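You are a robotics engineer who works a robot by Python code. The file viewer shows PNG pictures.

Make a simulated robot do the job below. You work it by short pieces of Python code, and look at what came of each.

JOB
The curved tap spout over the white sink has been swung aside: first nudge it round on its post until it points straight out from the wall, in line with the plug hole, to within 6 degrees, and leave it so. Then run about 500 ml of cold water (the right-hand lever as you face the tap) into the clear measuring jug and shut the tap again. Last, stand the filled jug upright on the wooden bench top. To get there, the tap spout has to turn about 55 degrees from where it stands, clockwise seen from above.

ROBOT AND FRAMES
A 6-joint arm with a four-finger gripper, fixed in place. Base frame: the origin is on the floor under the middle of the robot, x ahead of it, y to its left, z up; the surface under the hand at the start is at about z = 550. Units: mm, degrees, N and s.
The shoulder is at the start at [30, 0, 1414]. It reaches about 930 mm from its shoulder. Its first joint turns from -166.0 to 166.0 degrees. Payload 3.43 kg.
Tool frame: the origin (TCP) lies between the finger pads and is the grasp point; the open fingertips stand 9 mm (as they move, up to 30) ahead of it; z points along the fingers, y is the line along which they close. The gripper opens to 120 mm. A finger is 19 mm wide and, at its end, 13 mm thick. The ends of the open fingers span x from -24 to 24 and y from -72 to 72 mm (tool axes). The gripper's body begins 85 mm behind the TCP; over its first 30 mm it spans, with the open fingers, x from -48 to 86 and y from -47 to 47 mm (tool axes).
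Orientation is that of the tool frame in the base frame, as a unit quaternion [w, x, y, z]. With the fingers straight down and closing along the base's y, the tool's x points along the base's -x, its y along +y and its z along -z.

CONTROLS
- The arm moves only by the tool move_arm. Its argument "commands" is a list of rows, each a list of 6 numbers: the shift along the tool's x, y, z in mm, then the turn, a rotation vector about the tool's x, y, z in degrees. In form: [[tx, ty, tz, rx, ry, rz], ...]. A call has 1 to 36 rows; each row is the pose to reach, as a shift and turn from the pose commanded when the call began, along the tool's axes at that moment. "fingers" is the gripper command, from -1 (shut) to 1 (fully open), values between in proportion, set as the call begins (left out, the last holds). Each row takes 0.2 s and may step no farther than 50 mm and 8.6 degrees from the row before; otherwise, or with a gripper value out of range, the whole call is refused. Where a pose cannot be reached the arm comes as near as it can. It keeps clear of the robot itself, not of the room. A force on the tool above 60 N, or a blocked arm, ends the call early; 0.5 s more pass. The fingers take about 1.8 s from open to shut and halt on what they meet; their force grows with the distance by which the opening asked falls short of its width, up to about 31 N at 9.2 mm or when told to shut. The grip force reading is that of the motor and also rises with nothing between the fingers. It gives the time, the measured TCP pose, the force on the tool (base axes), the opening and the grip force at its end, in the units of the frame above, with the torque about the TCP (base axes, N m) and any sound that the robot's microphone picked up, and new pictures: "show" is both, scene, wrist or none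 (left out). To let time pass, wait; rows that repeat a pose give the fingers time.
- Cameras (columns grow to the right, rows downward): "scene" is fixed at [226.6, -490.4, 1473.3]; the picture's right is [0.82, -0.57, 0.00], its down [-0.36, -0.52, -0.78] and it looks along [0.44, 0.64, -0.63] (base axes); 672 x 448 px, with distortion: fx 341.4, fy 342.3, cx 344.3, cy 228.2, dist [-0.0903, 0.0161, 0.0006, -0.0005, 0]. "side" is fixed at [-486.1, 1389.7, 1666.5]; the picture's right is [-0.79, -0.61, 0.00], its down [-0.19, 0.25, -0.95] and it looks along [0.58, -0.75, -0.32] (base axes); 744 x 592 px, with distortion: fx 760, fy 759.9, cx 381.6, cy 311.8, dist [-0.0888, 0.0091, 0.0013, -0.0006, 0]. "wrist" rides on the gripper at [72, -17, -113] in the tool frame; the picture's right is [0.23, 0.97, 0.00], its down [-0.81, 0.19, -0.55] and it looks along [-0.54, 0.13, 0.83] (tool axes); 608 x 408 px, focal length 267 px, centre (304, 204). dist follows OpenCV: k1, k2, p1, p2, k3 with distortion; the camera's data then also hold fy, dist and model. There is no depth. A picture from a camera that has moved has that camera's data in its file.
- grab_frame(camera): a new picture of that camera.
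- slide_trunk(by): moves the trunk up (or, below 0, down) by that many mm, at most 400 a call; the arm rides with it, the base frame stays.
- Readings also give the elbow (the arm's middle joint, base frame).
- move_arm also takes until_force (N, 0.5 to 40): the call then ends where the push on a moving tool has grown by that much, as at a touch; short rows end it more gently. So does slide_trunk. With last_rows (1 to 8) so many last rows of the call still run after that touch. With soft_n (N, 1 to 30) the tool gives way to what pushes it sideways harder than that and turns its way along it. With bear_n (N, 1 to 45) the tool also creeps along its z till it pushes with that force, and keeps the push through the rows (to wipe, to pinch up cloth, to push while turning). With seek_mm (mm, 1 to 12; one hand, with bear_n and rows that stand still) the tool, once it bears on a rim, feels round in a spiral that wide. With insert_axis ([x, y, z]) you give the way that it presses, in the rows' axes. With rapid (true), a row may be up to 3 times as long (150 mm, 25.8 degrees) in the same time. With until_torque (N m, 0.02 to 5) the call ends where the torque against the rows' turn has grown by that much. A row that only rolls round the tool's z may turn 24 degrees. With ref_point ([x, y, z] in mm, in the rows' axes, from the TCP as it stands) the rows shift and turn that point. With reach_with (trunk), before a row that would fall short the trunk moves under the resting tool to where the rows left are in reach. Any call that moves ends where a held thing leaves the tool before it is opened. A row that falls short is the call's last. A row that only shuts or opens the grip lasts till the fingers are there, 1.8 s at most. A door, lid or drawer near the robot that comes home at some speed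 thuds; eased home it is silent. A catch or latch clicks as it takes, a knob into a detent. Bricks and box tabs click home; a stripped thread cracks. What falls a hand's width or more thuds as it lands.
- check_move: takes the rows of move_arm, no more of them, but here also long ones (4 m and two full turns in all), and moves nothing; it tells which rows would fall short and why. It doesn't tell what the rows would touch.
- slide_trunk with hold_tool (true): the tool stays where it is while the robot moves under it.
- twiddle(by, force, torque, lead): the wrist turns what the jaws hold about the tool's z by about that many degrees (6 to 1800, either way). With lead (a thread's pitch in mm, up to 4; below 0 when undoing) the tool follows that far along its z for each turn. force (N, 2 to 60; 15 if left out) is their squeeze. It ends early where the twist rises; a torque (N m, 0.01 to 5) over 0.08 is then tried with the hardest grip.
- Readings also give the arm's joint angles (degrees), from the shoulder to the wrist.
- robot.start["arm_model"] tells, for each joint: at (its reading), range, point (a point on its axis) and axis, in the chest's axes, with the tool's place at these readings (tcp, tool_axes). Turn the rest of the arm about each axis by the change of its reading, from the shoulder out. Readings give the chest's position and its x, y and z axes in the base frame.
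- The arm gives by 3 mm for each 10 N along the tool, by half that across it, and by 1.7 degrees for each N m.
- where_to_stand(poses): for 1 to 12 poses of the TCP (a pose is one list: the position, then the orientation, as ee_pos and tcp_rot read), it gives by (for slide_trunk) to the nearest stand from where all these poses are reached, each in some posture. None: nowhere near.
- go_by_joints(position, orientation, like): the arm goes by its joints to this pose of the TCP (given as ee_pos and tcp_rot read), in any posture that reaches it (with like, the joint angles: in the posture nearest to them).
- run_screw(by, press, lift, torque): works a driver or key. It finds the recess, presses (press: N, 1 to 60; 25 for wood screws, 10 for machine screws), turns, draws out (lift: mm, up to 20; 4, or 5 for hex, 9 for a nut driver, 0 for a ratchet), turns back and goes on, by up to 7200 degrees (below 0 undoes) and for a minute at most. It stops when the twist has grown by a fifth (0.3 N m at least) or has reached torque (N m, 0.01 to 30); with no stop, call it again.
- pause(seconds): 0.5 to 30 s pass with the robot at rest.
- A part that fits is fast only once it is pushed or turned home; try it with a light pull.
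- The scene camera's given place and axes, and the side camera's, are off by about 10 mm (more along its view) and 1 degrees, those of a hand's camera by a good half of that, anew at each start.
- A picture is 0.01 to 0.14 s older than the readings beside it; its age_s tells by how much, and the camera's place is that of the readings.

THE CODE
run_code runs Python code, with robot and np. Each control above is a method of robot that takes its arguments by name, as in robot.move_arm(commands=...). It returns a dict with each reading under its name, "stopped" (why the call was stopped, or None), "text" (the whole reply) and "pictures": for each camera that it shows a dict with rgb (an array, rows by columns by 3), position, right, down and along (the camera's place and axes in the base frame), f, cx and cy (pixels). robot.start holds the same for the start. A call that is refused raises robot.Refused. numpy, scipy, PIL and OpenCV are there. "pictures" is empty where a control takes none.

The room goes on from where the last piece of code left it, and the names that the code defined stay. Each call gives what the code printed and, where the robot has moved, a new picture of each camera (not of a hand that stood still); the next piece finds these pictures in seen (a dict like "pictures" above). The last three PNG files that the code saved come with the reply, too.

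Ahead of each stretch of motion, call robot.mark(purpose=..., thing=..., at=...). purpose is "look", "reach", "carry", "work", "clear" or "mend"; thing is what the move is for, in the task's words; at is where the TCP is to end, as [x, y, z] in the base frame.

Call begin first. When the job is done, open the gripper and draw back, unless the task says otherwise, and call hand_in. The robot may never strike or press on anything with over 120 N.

Request:
begin()

```text
The code runs in /workdir/runs/start0.
t: 0.0
ee_pos: [481.7, 40.3, 1266.5]
tcp_rot: [0.0, -0.001, 1.0, -0.001]
force: [-0.6, 0.2, 0.7]
torque: [0.02, 0.01, 0.01]
finger_gap: 119.4
gripper_force: 0.0
joint angles: [-5.2, 26.6, 0.0, 107.1, 0.0, 46.3, 5.1]
elbow: [220.5, 16.3, 1712.3]
trunk travel left (down, up): [-325.0, 115.0]
chest position: [1.0, -0.7, 1413.0]
chest axes: [[1.0, 0.0004, 0.0], [-0.0004, 1.0, 0.0], [0.0, 0.0, 1.0]]
at 0 s; pictures: scene, wrist, side
```

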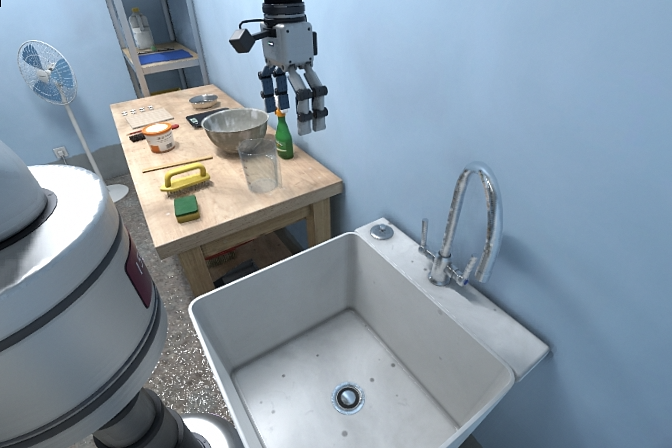

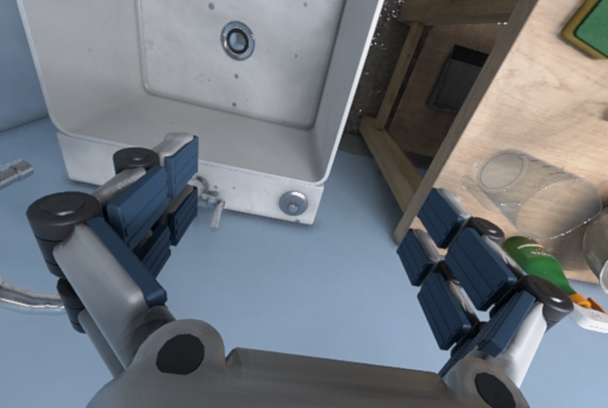

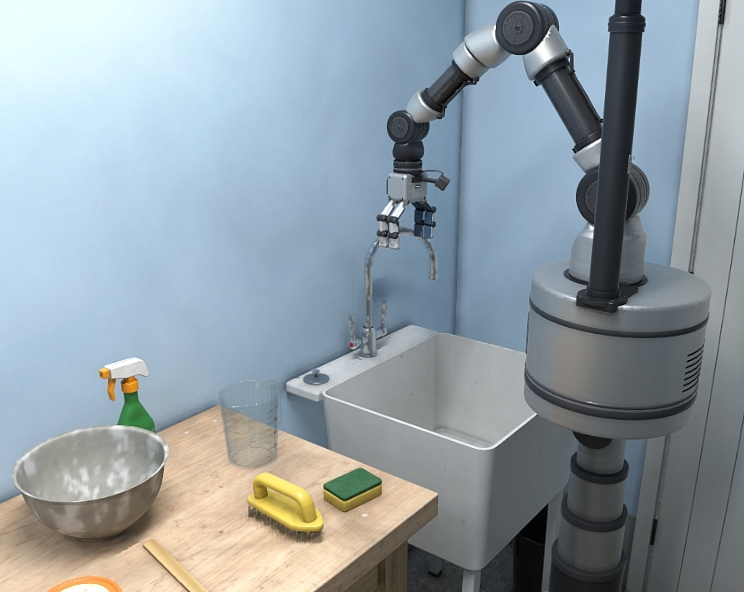

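```python
import numpy as np, cv2, json
from PIL import Image
print(robot.start.keys())
for k,v in robot.start.items():
    if k!='pictures': print(k, v)
for c,p in robot.start['pictures'].items():
    print(c, {k:(v if k!='rgb' else v.shape) for k,v in p.items()})
P0=robot.start['pictures']
def crop(p,x0,y0,x1,y1,s,name,grid=True):
    im=p['rgb'] if isinstance(p,dict) else p
    c=cv2.resize(np.ascontiguousarray(im[y0:y1,x0:x1]),None,fx=s,fy=s,interpolation=cv2.INTER_CUBIC)
    if grid:
        step=10 if s>=5 else 20
        for x in range((x0//step+1)*step,x1,step):
            X=int((x-x0+0.5)*s); cv2.line(c,(X,0),(X,8),(255,0,0),1); cv2.putText(c,str(x),(X-12,20),0,0.35,(255,0,0),1)
        for y in range((y0//step+1)*step,y1,step):
            Y=int((y-y0+0.5)*s); cv2.line(c,(0,Y),(8,Y),(255,0,0),1); cv2.putText(c,str(y),(10,Y+4),0,0.35,(255,0,0),1)
    Image.fromarray(c).save(name)
crop(P0['scene'],360,140,540,310,6,'a.png')
crop(P0['side'],310,200,470,380,6,'b.png')
crop(P0['side'],190,350,340,490,6,'c.png')
```

```text
dict_keys(['stopped', 'text', 't', 'ee_pos', 'tcp_rot', 'force', 'torque', 'finger_gap', 'gripper_force', 'joint angles', 'elbow', 'trunk travel left (down, up)', 'chest position', 'chest axes', 'pictures', 'arm_model'])
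stopped None
text t: 0.0
ee_pos: [481.7, 40.3, 1266.5]
tcp_rot: [0.0, -0.001, 1.0, -0.001]
force: [-0.6, 0.2, 0.7]
torque: [0.02, 0.01, 0.01]
finger_gap: 119.4
gripper_force: 0.0
joint angles: [-5.2, 26.6, 0.0, 107.1, 0.0, 46.3, 5.1]
elbow: [220.5, 16.3, 1712.3]
trunk travel left (down, up): [-325.0, 115.0]
chest position: [1.0, -0.7, 1413.0]
chest axes: [[1.0, 0.0004, 0.0], [-0.0004, 1.0, 0.0], [0.0, 0.0, 1.0]]
t 0.0
ee_pos [481.7, 40.3, 1266.5]
tcp_rot [0.0, -0.001, 1.0, -0.001]
force [-0.6, 0.2, 0.7]
torque [0.02, 0.01, 0.01]
finger_gap 119.4
gripper_force 0.0
joint angles [-5.2, 26.6, 0.0, 107.1, 0.0, 46.3, 5.1]
elbow [220.5, 16.3, 1712.3]
trunk travel left (down, up) [-325.0, 115.0]
chest position [1.0, -0.7, 1413.0]
chest axes [[1.0, 0.0004, 0.0], [-0.0004, 1.0, 0.0], [0.0, 0.0, 1.0]]
arm_model {'at': [-5.15, 26.61, 0.0, 107.05, 0.0, 46.34, 5.13], 'range': [[-164.0, 164.0], [-84.0, 118.0], [0.0, 0.0], [2.0, 147.0], [-164.0, 164.0], [-115.0, 115.0], [-172.0, 172.0]], 'point': [[30.0, 0.0, -163.8], [30.0, 0.0, 0.0], [77.3, 4.3, 94.8], [220.7, 17.2, 299.6], [321.4, 26.3, 254.2], [481.3, 40.7, 101.0], [481.3, 40.7, 31.0]], 'axis': [[0.0, 0.0, -1.0], [-0.0898, 0.996, 0.0], [0.0, 0.0, 0.0], [-0.0898, 0.996, 0.0], [0.7205, 0.065, -0.6904], [-0.0898, 0.996, 0.0], [0.0, 0.0, -1.0]], 'slides': [False, False, False, False, False, False, False], 'tcp': [481.3, 40.7, -147.0], 'tool_axes': [[-1.0, -0.0004, 0.0], [-0.0004, 1.0, 0.0], [0.0, 0.0, -1.0]]}
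scene {'position': array([ 226.6, -490.4, 1473.3]), 'right': array([ 0.8244, -0.5661,  0.    ]), 'down': array([-0.3565, -0.5191, -0.7768]), 'along': array([ 0.4397,  0.6403, -0.6298]), 'f': 341.4, 'cx': 344.3, 'cy': 228.2, 'fy': 342.3, 'dist': array([-0.0903,  0.0161,  0.0006, -0.0005,  0.    ]), 'model': 'radial', 'age_s': 0.078, 'rgb': (448, 672, 3)}
wrist {'position': array([ 408.8,   24.6, 1379.5]), 'right': array([-2.309e-01,  9.730e-01, -3.000e-04]), 'down': array([0.811 , 0.1926, 0.5524]), 'along': array([ 0.5376,  0.1273, -0.8336]), 'f': 267.2, 'cx': 304.0, 'cy': 204.0, 'age_s': 0.076, 'rgb': (408, 608, 3)}
side {'position': array([-486.1, 1389.7, 1666.5]), 'right': array([-0.7915, -0.6112,  0.    ]), 'down': array([-0.1948,  0.2523, -0.9478]), 'along': array([ 0.5793, -0.7502, -0.3188]), 'f': 760.0, 'cx': 381.6, 'cy': 311.8, 'fy': 759.9, 'dist': array([-0.0888,  0.0091,  0.0013, -0.0006,  0.    ]), 'model': 'radial', 'age_s': 0.08, 'rgb': (592, 744, 3)}
at 0 s; pictures: a.png, b.png, c.png
```

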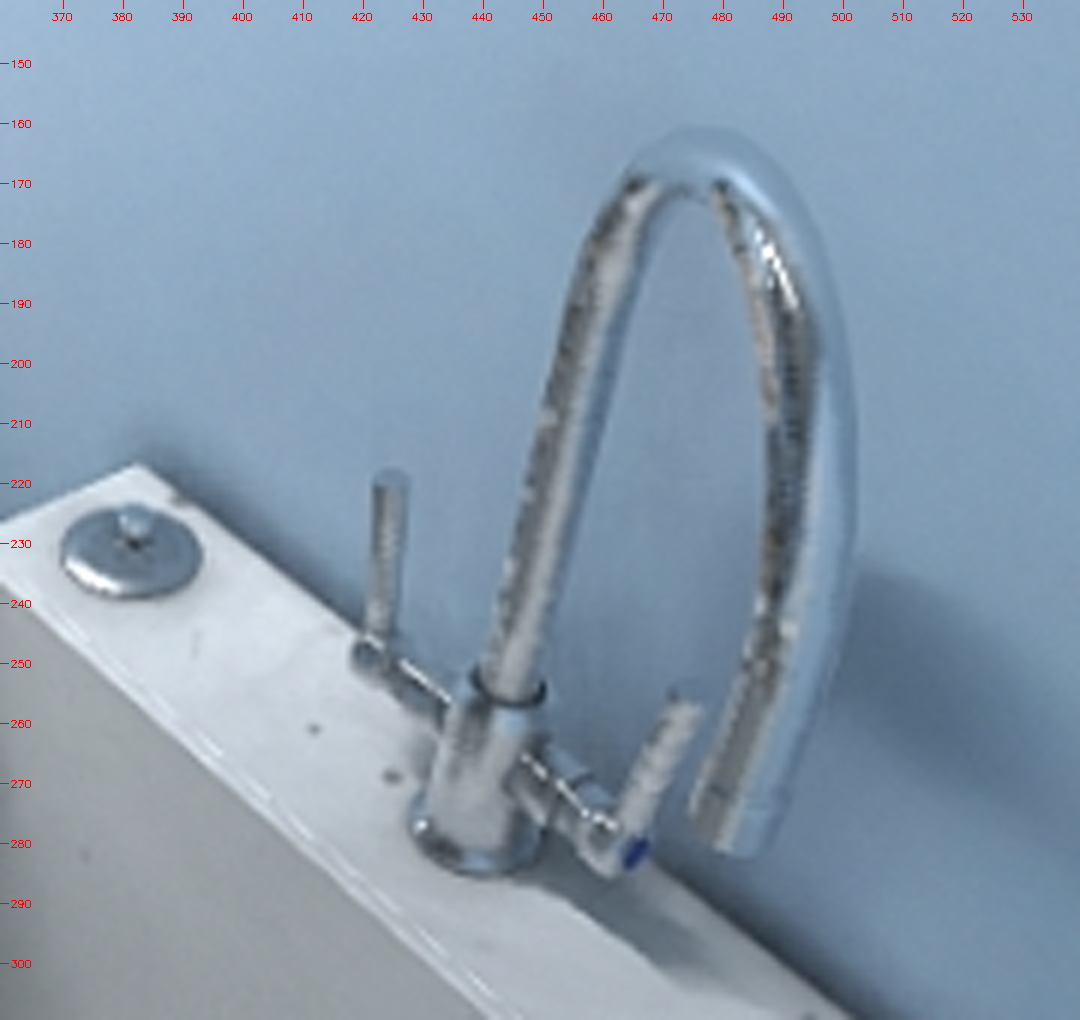

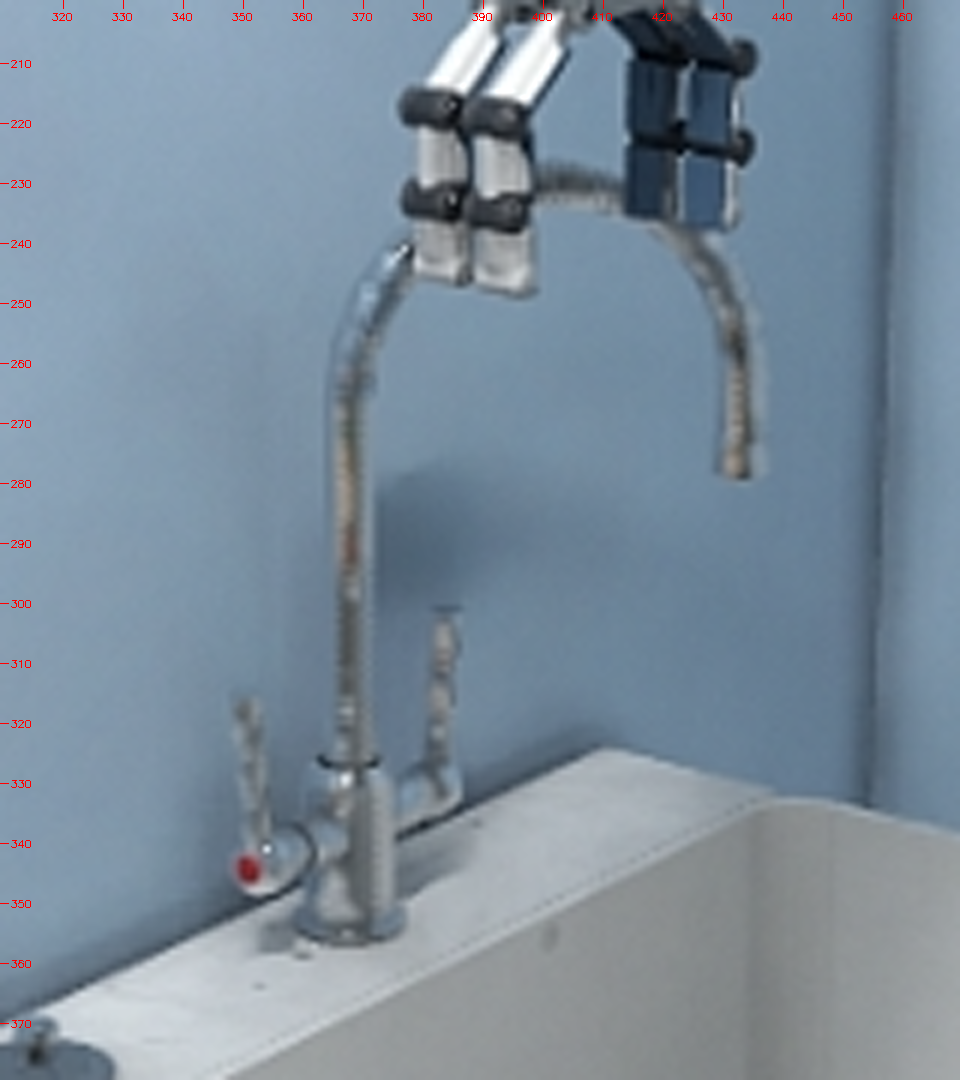

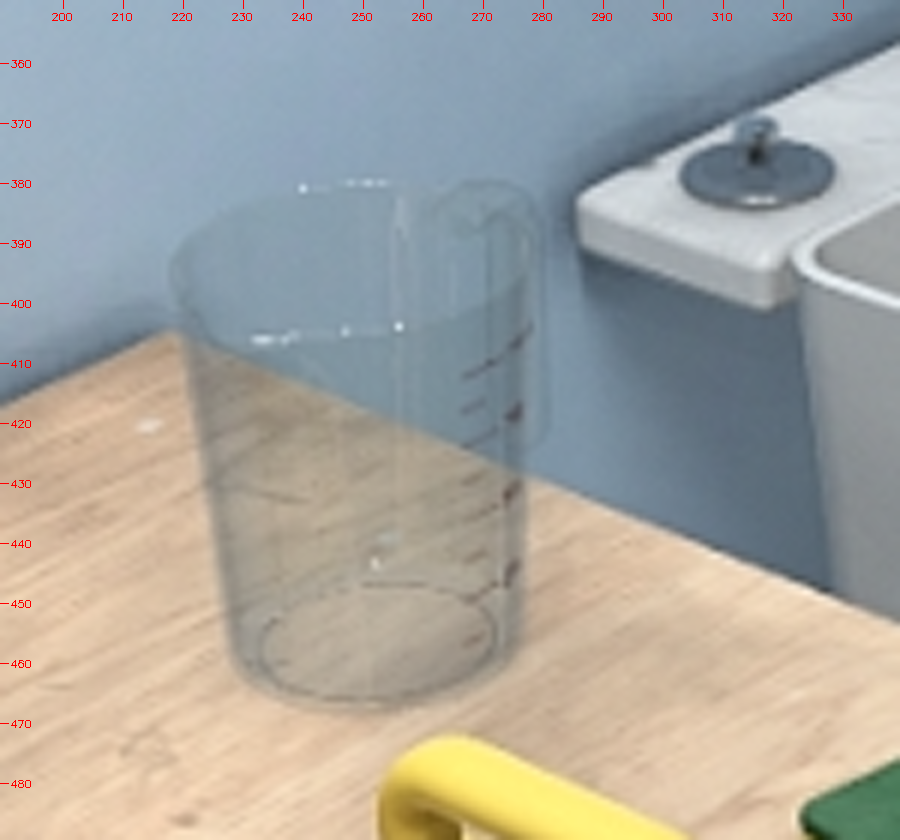

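```python
def avg(cam,n=8):
    fs=[robot.grab_frame(camera=cam) for i in range(n)]
    ps=[f['pictures'][cam] if 'pictures' in f else f for f in fs]
    p=dict(ps[0]); p['rgb']=np.clip(np.mean([q['rgb'].astype(float) for q in ps],0),0,255).round().astype(np.uint8)
    return p
f=robot.grab_frame(camera='scene'); print(f.keys())
A0={c:avg(c) for c in ['scene','side','wrist']}
crop(A0['scene'],210,100,320,210,9,'a.png')
crop(A0['wrist'],450,120,608,290,6,'b.png')
crop(A0['wrist'],0,0,340,330,3,'c.png')
```

```text
dict_keys(['stopped', 'text', 'taken', 'pictures'])
at 0 s; pictures: a.png, b.png, c.png
```

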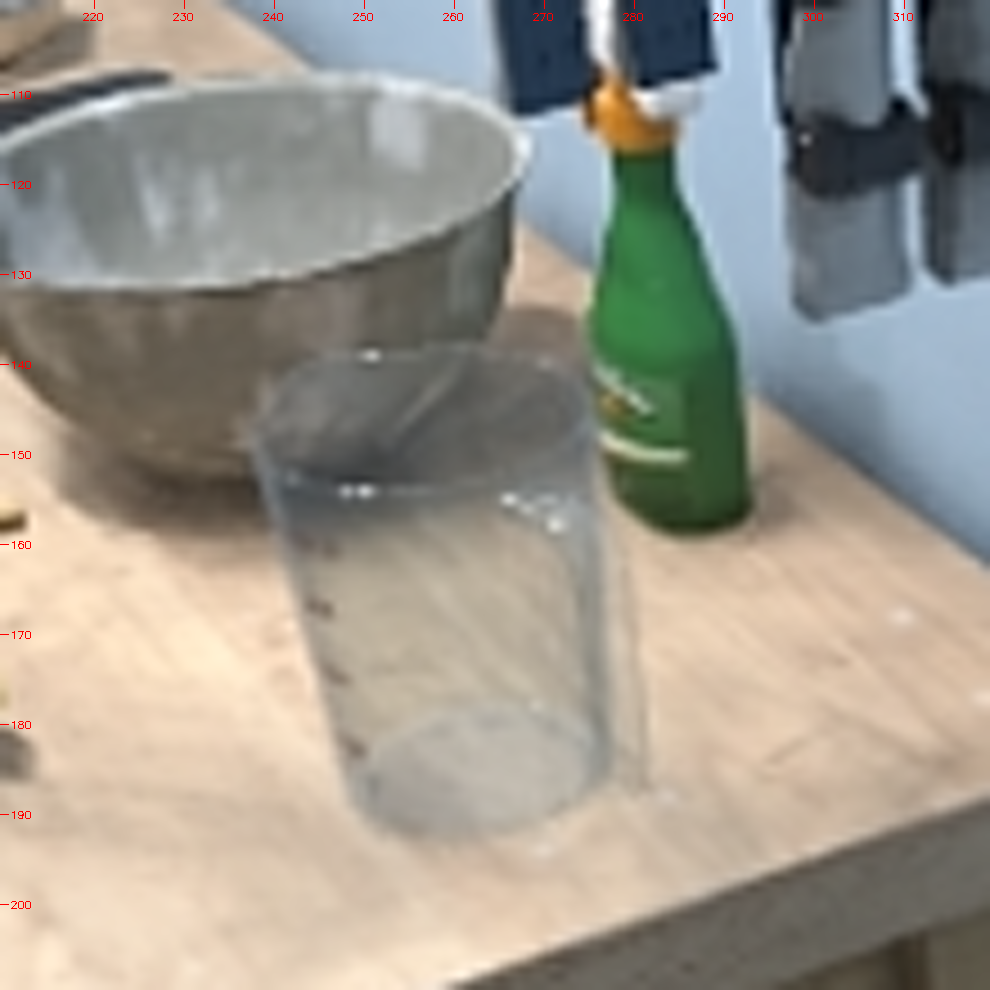

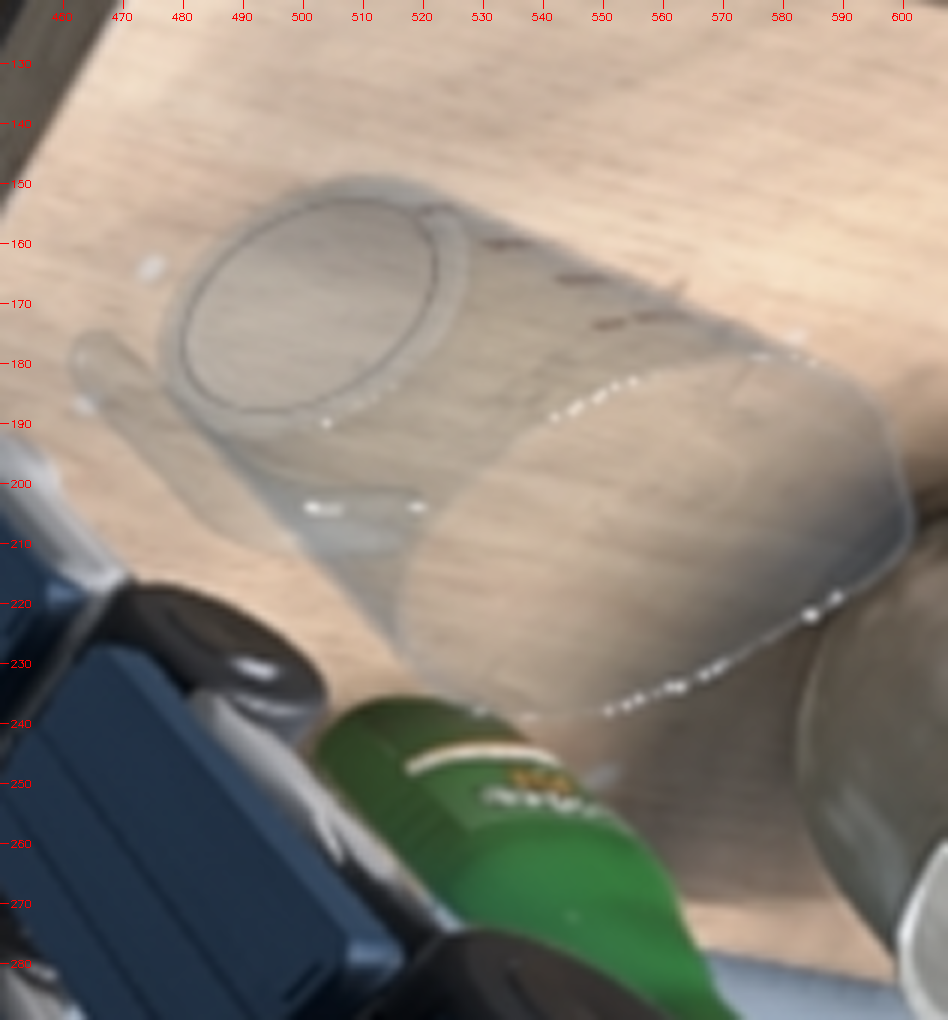

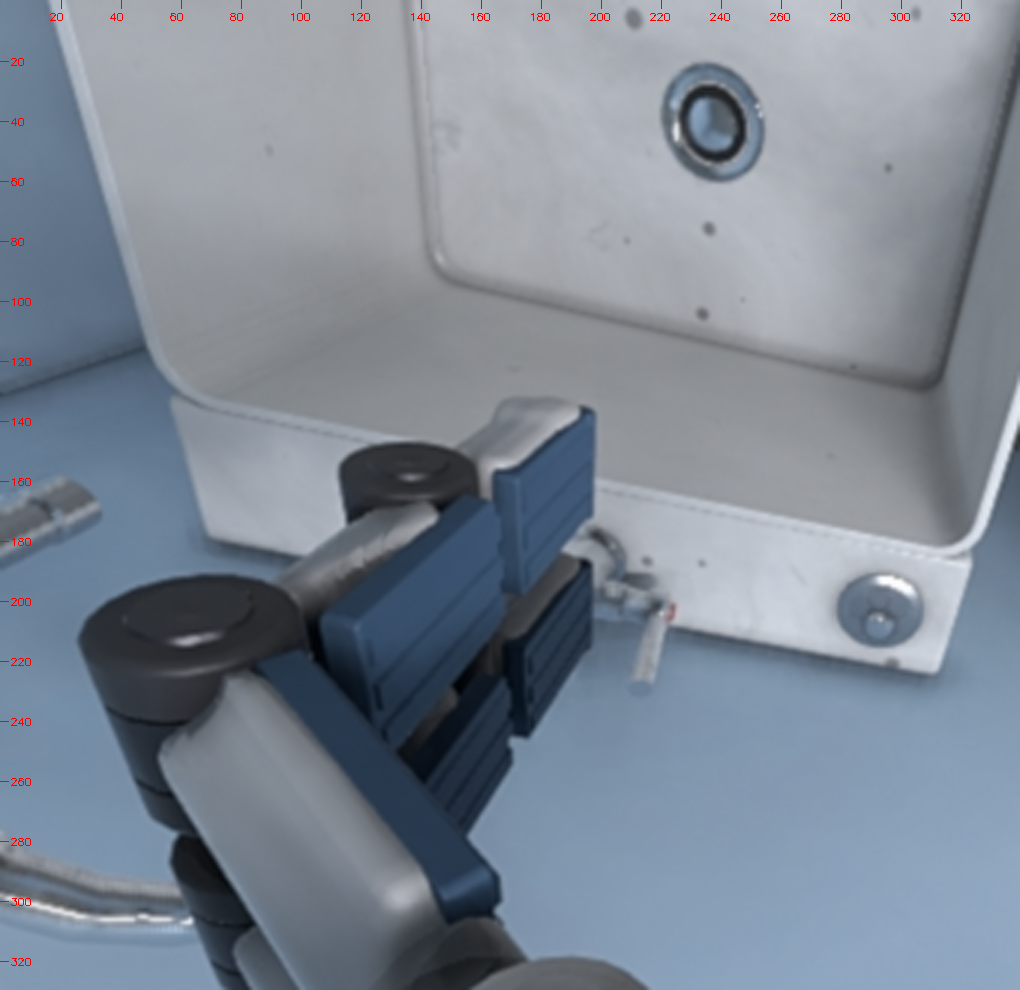

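```python
crop(A0['scene'],170,190,570,448,3,'a.png')
crop(A0['side'],270,300,580,592,4,'b.png')
crop(A0['scene'],100,70,360,270,4,'c.png')
```

```text
at 0 s; pictures: a.png, b.png, c.png
```

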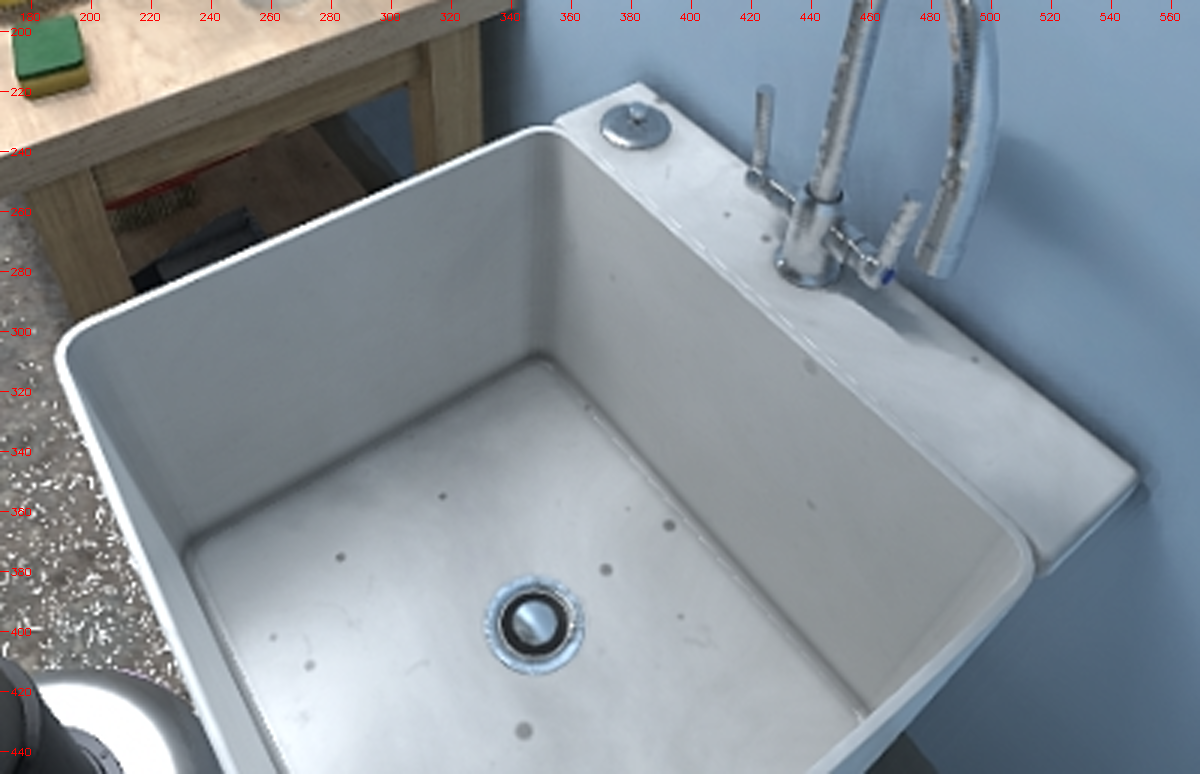

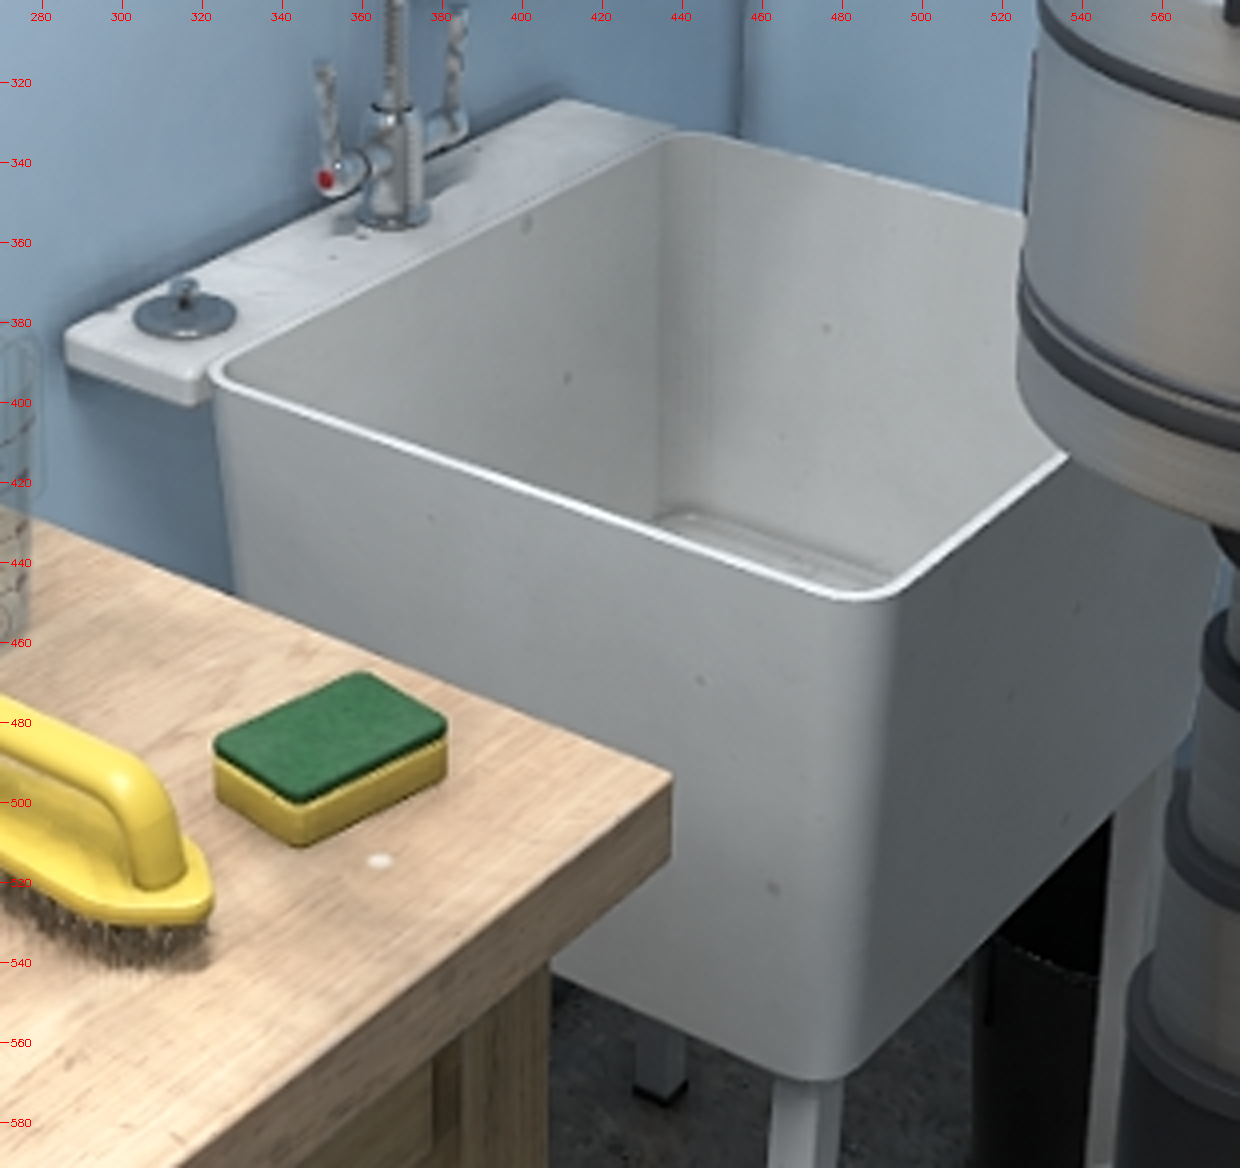

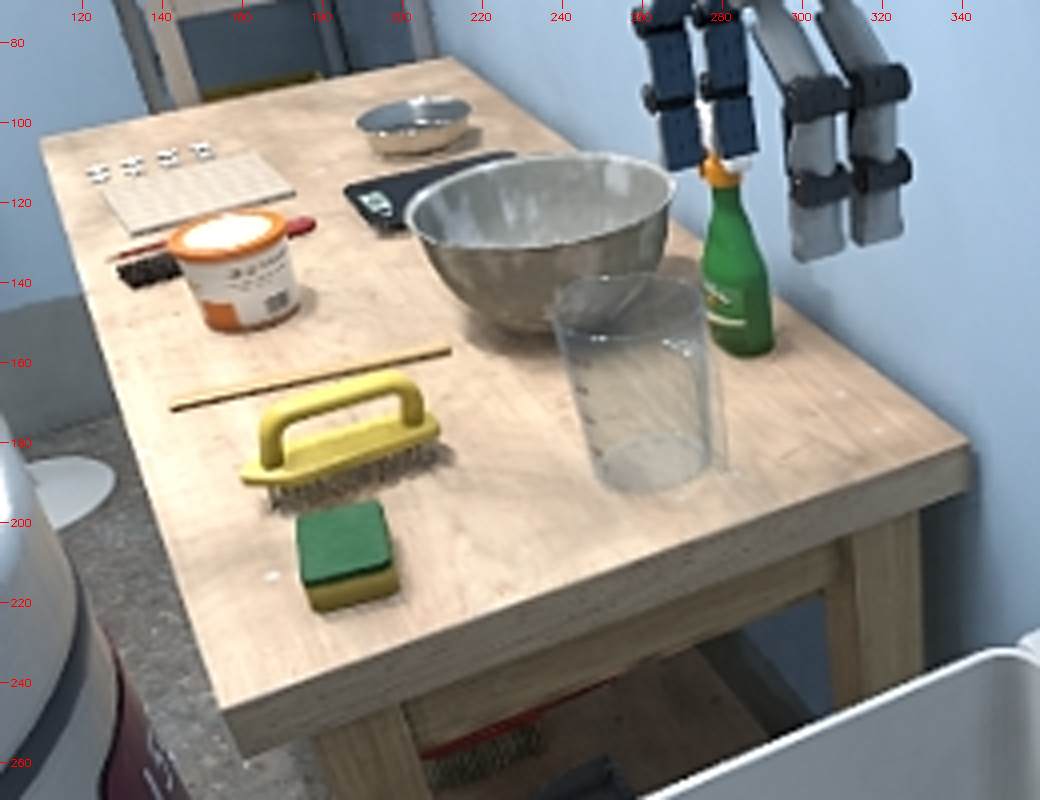

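```python
crop(A0['side'],0,340,460,592,2.5,'a.png')
crop(A0['wrist'],300,0,608,340,3,'b.png')
crop(A0['side'],360,100,470,260,6,'c.png')
```

```text
at 0 s; pictures: a.png, b.png, c.png
```

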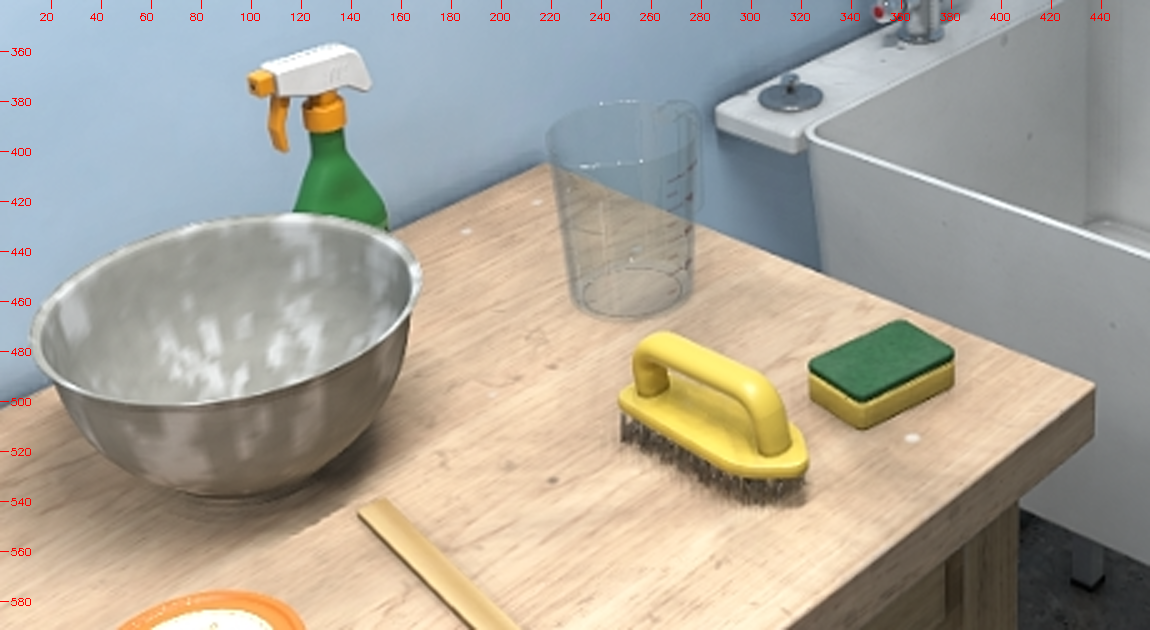

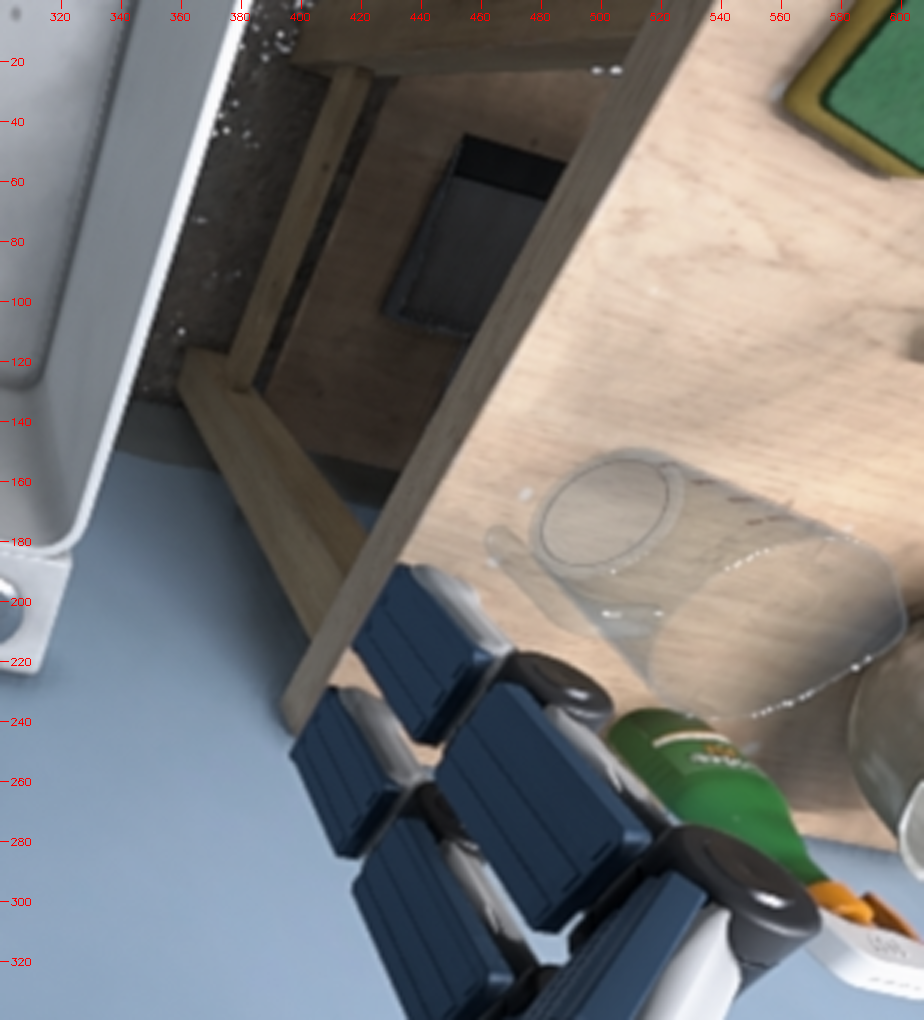

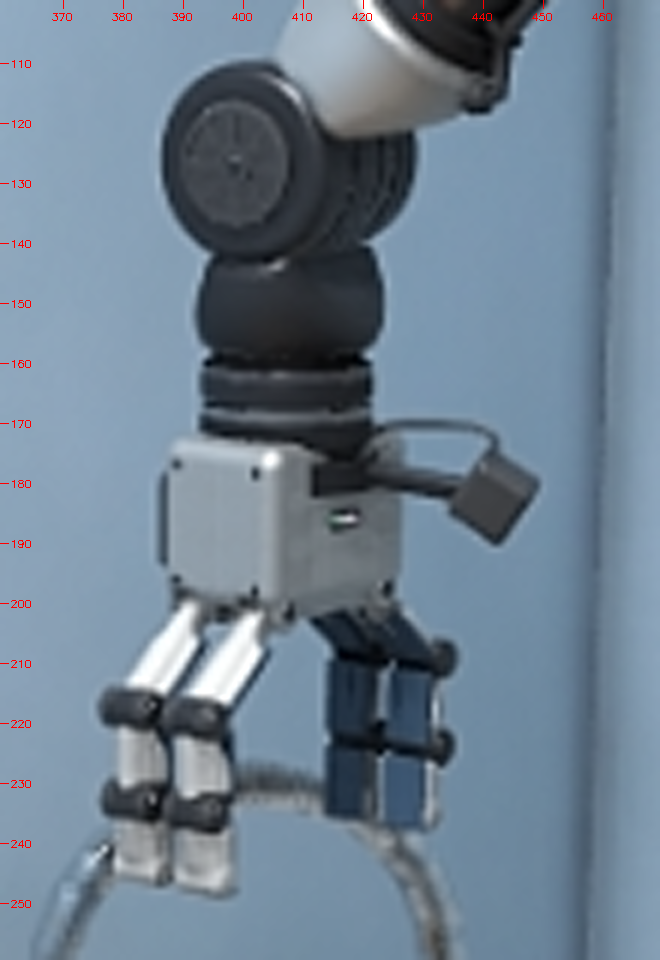

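```python
from scipy.spatial.transform import Rotation as Rot
from scipy.optimize import least_squares
np.set_printoptions(precision=1,suppress=True,linewidth=150)
def mkcam(p):
    R=np.array([p['right'],p['down'],p['along']],float)
    u,s,vt=np.linalg.svd(R); R=u@vt
    return dict(R=R,C=np.array(p['position'],float),fx=p['f'],fy=p.get('fy',p['f']),cx=p['cx'],cy=p['cy'],dist=np.array(p.get('dist',np.zeros(5)),float))
def adj(c,d):
    c=dict(c); c['R']=Rot.from_rotvec(np.radians(d[3:6])).as_matrix()@c['R']; 
    c['C']=c['C']+c['R'].T@d[:3]; return c
def proj(c,X):
    X=np.atleast_2d(np.asarray(X,float)); q=(X-c['C'])@c['R'].T
    x=q[:,0]/q[:,2]; y=q[:,1]/q[:,2]; k1,k2,p1,p2,k3=c['dist']; r2=x*x+y*y
    k=1+k1*r2+k2*r2*r2+k3*r2**3
    xd=x*k+2*p1*x*y+p2*(r2+2*x*x); yd=y*k+p1*(r2+2*y*y)+2*p2*x*y
    return np.stack([c['fx']*xd+c['cx']-PIXOFF,c['fy']*yd+c['cy']-PIXOFF],1)
PIXOFF=0.5
def ray(c,uv):
    K=np.array([[c['fx'],0,c['cx']-PIXOFF],[0,c['fy'],c['cy']-PIXOFF],[0,0,1]])
    n=cv2.undistortPointsIter(np.array([[uv]],float),K,c['dist'],None,None,(3,50,1e-9))[0,0]
    d=c['R'].T@np.array([n[0],n[1],1]); return d/np.linalg.norm(d)
def tri(obs):
    A=np.zeros((3,3)); b=np.zeros(3)
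    for c,uv in obs:
        d=ray(c,uv); M=np.eye(3)-np.outer(d,d); A+=M; b+=M@c['C']
    return np.linalg.solve(A,b)
def onz(c,uv,z):
    d=ray(c,uv); return c['C']+d*(z-c['C'][2])/d[2]
C0={k:mkcam(A0[k]) for k in A0}
OBS={
'plugknob':dict(scene=(381.7,226.5),side=(315.7,370.8),wrist=(292.5,208.2)),
'hottop':dict(scene=(424.7,219.2),side=(350.7,316.2),wrist=(213.5,228.2)),
'coldtop':dict(scene=(473.8,256.7),side=(384.0,300.8)),
'red':dict(side=(350.7,344.2),wrist=(223.5,203.2)),
'collar':dict(scene=(444.5,253.3),side=(367.8,326.2)),
'tip':dict(scene=(482.3,278.7),side=(432.8,278.5),wrist=(30.2,164.5)),
'ls1':dict(scene=(411.8,261.0),side=(352.7,364.0),wrist=(233.5,187.2)),
'ls2':dict(scene=(424.8,268.8),side=(359.8,358.3),wrist=(215.2,186.5)),
'ls3':dict(scene=(389.5,222.7),side=(297,377),wrist=(296.8,220.2)),
'ls4':dict(scene=(494.5,309.2),side=(388.8,336.3)),
'drain':dict(scene=(347.8,397.2),wrist=(237.2,40.2)),
'f1':dict(scene=(344.2,433.2),wrist=(210.5,5.5)),
'f2':dict(scene=(371.5,379.2),wrist=(235.8,75.5)),
'f3':dict(scene=(392.5,364.5),wrist=(233.5,104.2)),
'f4':dict(scene=(316.8,354.8),wrist=(295.5,55.5)),
'f5':dict(scene=(282.8,375.2),wrist=(304.5,3.8)),
'f6':dict(scene=(396.5,394.8),wrist=(208.5,79.5)),
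'bc1':dict(scene=(155,247.5),side=(437.3,493.3)),
'bc2':dict(scene=(341.5,180.8),side=(219.2,404.5)),
'bs1':dict(scene=(167.3,213.3),side=(364.3,514.5)),
'bs2':dict(scene=(319,177),side=(214.2,420.5)),
'bs3':dict(scene=(309.5,168),side=(185.9,431.9)),
'bs4':dict(scene=(269.5,193.9),wrist=(474.5,164.2)),
'bs5':dict(scene=(283.4,188),wrist=(463.7,187)),
'lc1':dict(scene=(382.5,216.7),side=(286,382),wrist=(312.5,224)),
'lc2':dict(scene=(549,347.5),side=(410.5,324),wrist=(69,179)),
'ws1':dict(scene=(439.7,311.3),side=(401,355.3)),
'ws2':dict(scene=(439.7,357.5),side=(411.3,393.8)),
}
for k,o in OBS.items():
    X=tri([(C0[c],uv) for c,uv in o.items()]); print(k,X,[ (proj(C0[c],X)[0]-uv) for c,uv in o.items()])
crop(A0['scene'],220,0,350,145,7,'a.png')
```

```text
plugknob [740.9  69.3 888.9] [array([ 0.4, -6. ]), array([1.5, 4.7]), array([-3.9, -1.6])]
hottop [743.7 -72.6 998.7] [array([ 0.2, -5.5]), array([0.5, 4.3]), array([-4.6, -1.3])]
coldtop [ 740.  -226.6 1002.6] [array([ 3.3, -6.7]), array([3.3, 4.3])]
red [734.6 -62.1 935. ] [array([0.9, 0.5]), array([0.3, 1.3])]
collar [ 742.9 -153.8  950. ] [array([ 2.3, -4.6]), array([2.7, 3.3])]
tip [ 637.5 -301.2 1064.4] [array([ 0.5, -7.1]), array([0.1, 5.9]), array([-13.7,  -0.9])]
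ls1 [731.8 -66.6 866.3] [array([ 0.5, -5.5]), array([1.1, 4.2]), array([-3.9, -1.4])]
ls2 [ 739.1 -106.3  867.4] [array([ 0.6, -5.8]), array([1.1, 4.4]), array([-4.2, -1.3])]
ls3 [788.7  89.7 866.4] [array([ 0.3, -5.3]), array([1.4, 4.4]), array([-3.4, -1.2])]
ls4 [ 775.9 -295.4  871. ] [array([ 2.5, -4.9]), array([2.8, 3. ])]
drain [ 479.8 -145.   519.4] [array([ 0.7, -0.2]), array([ 0.3, -0.7])]
f1 [ 417.8 -218.9  521.4] [array([ 1.1, -0.4]), array([ 0.4, -1.2])]
f2 [ 568.5 -140.3  518. ] [array([ 1. , -0.4]), array([ 0.5, -1.1])]
f3 [ 650.7 -139.4  517. ] [array([ 1.3, -0.7]), array([ 0.6, -1.3])]
f4 [478.5  19.  514.7] [array([ 0.8, -0.3]), array([ 0.5, -0.9])]
f5 [359.2  16.2 518. ] [array([ 0.6, -0.1]), array([ 0.4, -0.7])]
f6 [ 597.7 -217.6  518.5] [array([ 1.1, -0.5]), array([ 0.4, -1.1])]
bc1 [188.1 333.  879.4] [array([ 1.7, -1.8]), array([2.9, 1.5])]
bc2 [794.8 340.1 879.6] [array([ 1.8, -4.1]), array([3.7, 5.2])]
bs1 [251.3 474.7 880.1] [array([ 1.5, -1.9]), array([3.3, 2.2])]
bs2 [742.2 401.6 880.2] [array([ 1.6, -3.5]), array([3.5, 4.7])]
bs3 [748.  476.9 879.7] [array([ 1.5, -3.6]), array([3.7, 5.2])]
bs4 [570.2 457.6 830.8] [array([ 0.3, -0. ]), array([ 0.3, -0.3])]
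bs5 [629.4 469.7 827.1] [array([ 0.4, -0.1]), array([ 0.5, -0.5])]
lc1 [792.2 127.8 864.5] [array([-0.1, -5.5]), array([1.2, 4.6]), array([-4. , -1.4])]
lc2 [ 794.  -420.1  865.8] [array([ 1.3, -6.8]), array([0.6, 4.4]), array([-6.3, -1.9])]
ws1 [ 677.8 -222.6  859.2] [array([ 2.3, -4.4]), array([2.9, 2.7])]
ws2 [ 669.2 -264.   728.7] [array([ 2.1, -3.9]), array([2.9, 2.2])]
at 0 s; pictures: a.png
```

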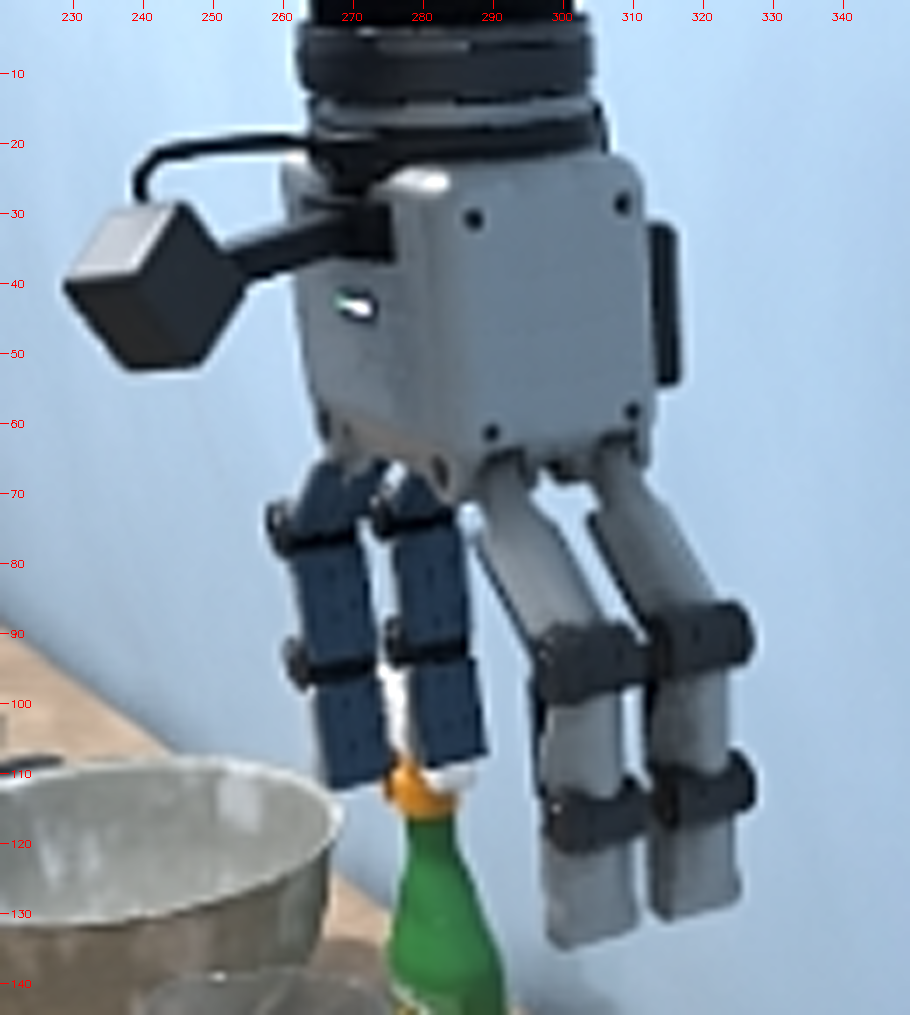

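```python
def Rq(q): return Rot.from_quat([q[1],q[2],q[3],q[0]]).as_matrix()
def qR(R):
    q=Rot.from_matrix(R).as_quat(); return [float(q[3]),float(q[0]),float(q[1]),float(q[2])]
T0p=np.array(robot.start['ee_pos']); T0R=Rq(robot.start['tcp_rot'])
KN=[('scene',(24,60,9),(266.8,112.2)),('scene',(5,60,9),(274.9,110.6)),('scene',(-5,60,9),(279.8,109.2)),('scene',(-24,60,9),(289.2,107.6)),
('scene',(24,-71,9),(299.5,134.9)),('scene',(5,-71,9),(310.5,132.8)),('scene',(-5,-71,9),(314.1,131.1)),('scene',(-24,-71,9),(325.2,128.8)),
('side',(-24,-60,9),(414,235.3)),('side',(-5,-60,9),(421.5,236.2)),('side',(5,-60,9),(423.8,236.8)),('side',(24,-60,9),(430.3,237.7)),
('side',(-24,71,9),(378.8,245.8)),('side',(-5,71,9),(385.7,247)),('side',(5,71,9),(389.2,247.8)),('side',(24,71,9),(396.5,249)),
('wrist',(24,60,9),(432.8,187.8)),('wrist',(5,60,9),(417.2,212.8)),('wrist',(-5,60,9),(409.5,228.8)),('wrist',(-24,60,9),(396.8,250.5)),
('wrist',(24,-60,9),(197.5,136.2)),('wrist',(5,-60,9),(197.5,169.5)),('wrist',(-5,-60,9),(196.8,187.2)),('wrist',(-24,-60,9),(196.8,216.2))]
for c,X,uv in KN: print(c,X,proj(C0[c],T0p+T0R@np.array(X))[0]-uv)
names=list(OBS); cams=['scene','side','wrist']
def unpack(v):
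    cs={c:adj(C0[c],v[6*i:6*i+6]) for i,c in enumerate(cams)}
    X={k:v[18+3*i:21+3*i] for i,k in enumerate(names)}
    return cs,X
def res(v):
    cs,X=unpack(v); r=[]
    r+=list(v[0:3]/[7,7,12])+list(v[3:6]/0.8)+list(v[6:9]/[7,7,12])+list(v[9:12]/0.8)+list(v[12:15]/4)+list(v[15:18]/0.5)
    for k,o in OBS.items():
        sg=1.5 if k in('tip','lc1','lc2','bc1','bc2') else 0.6
        for c,uv in o.items(): r+=list((proj(cs[c],X[k])[0]-uv)/sg)
    for c,Xt,uv in KN: r+=list((proj(cs[c],T0p+T0R@np.array(Xt))[0]-uv)/(2.5 if c=='wrist' else 1.0))
    for g,s in [(['ls1','ls2','ls3','ls4'],1),(['bs1','bs2','bs3','bs4','bs5','bc1','bc2'],1.5),(['f1','f2','f3','f4','f5','f6'],2),(['hottop','coldtop'],1.5)]:
        z=np.array([X[k][2] for k in g]); r+=list((z-z.mean())/s)
    return np.array(r)
v0=np.concatenate([np.zeros(18)]+[tri([(C0[c],uv) for c,uv in OBS[k].items()]) for k in names])
s=least_squares(res,v0,loss='soft_l1'); CS,XX=unpack(s.x); DV=s.x[:18].reshape(3,6)
print(np.array2string(DV,precision=2))
for k,o in OBS.items(): print(k,XX[k],[ (proj(CS[c],XX[k])[0]-uv) for c,uv in o.items()])
for c,X,uv in KN: print(c,X,proj(CS[c],T0p+T0R@np.array(X))[0]-uv)
```

```text
scene (24, 60, 9) [-1.5 -5.5]
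scene (5, 60, 9) [-0.2 -6. ]
scene (-5, 60, 9) [-0.2 -5.7]
scene (-24, 60, 9) [-0.6 -6.1]
scene (24, -71, 9) [ 0.  -5.1]
scene (5, -71, 9) [-0.5 -5.8]
scene (-5, -71, 9) [ 1.3 -5.5]
scene (-24, -71, 9) [ 0.2 -5.8]
side (-24, -60, 9) [-0.   6.5]
side (-5, -60, 9) [-0.8  6.8]
side (5, -60, 9) [0.5 6.8]
side (24, -60, 9) [0.8 7.1]
side (-24, 71, 9) [0.7 7.1]
side (-5, 71, 9) [0.7 7.2]
side (5, 71, 9) [0.9 7.1]
side (24, 71, 9) [0.6 7.2]
wrist (24, 60, 9) [ -8.2 -10.2]
wrist (5, 60, 9) [-8.9 -5.5]
wrist (-5, 60, 9) [-8.8 -7.5]
wrist (-24, 60, 9) [-9.3 -5.1]
wrist (24, -60, 9) [-13.  -11.6]
wrist (5, -60, 9) [-12.6  -7.7]
wrist (-5, -60, 9) [-11.7  -8.1]
wrist (-24, -60, 9) [-11.4  -7.6]
[[ 1.23 -0.91 -7.84 -0.59 -0.    0.12]
 [ 0.03  2.2   3.32  0.44 -0.04  0.07]
 [-4.48 -3.68 -1.9  -0.15  0.34  0.08]]
plugknob [743.2  69.7 882.1] [array([ 0. , -0.5]), array([0. , 0.2]), array([-0.2, -0.1])]
hottop [746.3 -74.1 992.5] [array([-0.2,  0.7]), array([-0.5, -0.6]), array([-0., -0.])]
coldtop [ 744.7 -223.2  992.2] [array([ 0.2, -0.9]), array([0.7, 1.1])]
red [747.  -76.7 909.2] [array([0.3, 0.1]), array([0. , 0.2])]
collar [ 747.3 -149.3  941.1] [array([-0.1,  0.2]), array([-0.2, -0.3])]
tip [ 640.  -303.7 1055.5] [array([-1.3,  0.5]), array([-0.6,  1.9]), array([-0.9,  1. ])]
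ls1 [734.1 -67.8 859.1] [array([0. , 0.1]), array([ 0. , -0.4]), array([0.2, 0. ])]
ls2 [ 741.8 -108.   859.4] [array([0.1, 0.1]), array([0.1, 0.1]), array([0.1, 0.1])]
ls3 [791.4  90.  859.3] [array([-0.1,  0.2]), array([-0.1, -0. ]), array([-0. ,  0.1])]
ls4 [ 782.4 -293.2  859.2] [array([-0.,  0.]), array([-0. , -0.1])]
drain [ 475.3 -150.2  551.5] [array([-0.3,  0.1]), array([-0.1,  0.2])]
f1 [ 415.4 -222.1  550.9] [array([ 0.1, -0.1]), array([ 0. , -0.1])]
f2 [ 561.3 -145.8  551. ] [array([-0.,  0.]), array([-0.,  0.])]
f3 [ 640.7 -145.   551. ] [array([ 0.2, -0.1]), array([ 0.1, -0.2])]
f4 [473.7   8.1 551.1] [array([ 0.2, -0. ]), array([ 0.1, -0.1])]
f5 [358.6   6.  551.3] [array([0.1, 0.1]), array([ 0.1, -0. ])]
f6 [ 589.8 -220.9  550.9] [array([-0.1, -0. ]), array([-0.1,  0.1])]
bc1 [182.8 347.8 878.3] [array([-0.3, -0.6]), array([ 0.1, -0.4])]
bc2 [794.4 348.5 878.5] [array([ 0. , -0.7]), array([ 0.2, -0. ])]
bs1 [246.3 488.  879.2] [array([-0. ,  0.2]), array([-0.1,  0. ])]
bs2 [741.1 410.2 878.6] [array([-0.,  0.]), array([-0., -0.])]
bs3 [746.8 485.4 878.9] [array([ 0.1, -0.1]), array([0. , 0.1])]
bs4 [553.1 408.6 878.7] [array([ 0.1, -0. ]), array([ 0. , -0.1])]
bs5 [606.3 416.5 878.6] [array([-0.1, -0.1]), array([-0.1,  0. ])]
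lc1 [794.5 128.6 858. ] [array([-0.6, -0.2]), array([-0.4,  0. ]), array([-0.6, -0.1])]
lc2 [ 797.7 -425.4  856.8] [array([ 0.4, -0.3]), array([ 0. , -0.2]), array([ 0.3, -0.6])]
ws1 [ 682.6 -218.5  847.6] [array([-0.,  0.]), array([-0., -0.])]
ws2 [ 674.4 -260.2  715. ] [array([-0.,  0.]), array([-0., -0.])]
scene (24, 60, 9) [-0.8  0.1]
scene (5, 60, 9) [ 0.4 -0.4]
scene (-5, 60, 9) [ 0.3 -0.1]
scene (-24, 60, 9) [-0.2 -0.4]
scene (24, -71, 9) [0.2 0.4]
scene (5, -71, 9) [-0.5 -0.2]
scene (-5, -71, 9) [1.2 0.1]
scene (-24, -71, 9) [-0.1 -0.2]
side (-24, -60, 9) [-0.5 -0.4]
side (-5, -60, 9) [-1.2 -0.2]
side (5, -60, 9) [ 0.1 -0.1]
side (24, -60, 9) [0.4 0.2]
side (-24, 71, 9) [0.2 0.1]
side (-5, 71, 9) [0.2 0.2]
side (5, 71, 9) [0.4 0.1]
side (24, 71, 9) [0.1 0.2]
wrist (24, 60, 9) [ 0.6 -2. ]
wrist (5, 60, 9) [-0.4  1.8]
wrist (-5, 60, 9) [-0.5 -0.5]
wrist (-24, 60, 9) [-1.3  1.2]
wrist (24, -60, 9) [ 0.5 -1.8]
wrist (5, -60, 9) [-0.   0.8]
wrist (-5, -60, 9) [ 0.4 -0.2]
wrist (-24, -60, 9) [-0.1 -0.6]
at 0 s; pictures: none, as the robot has not moved
```

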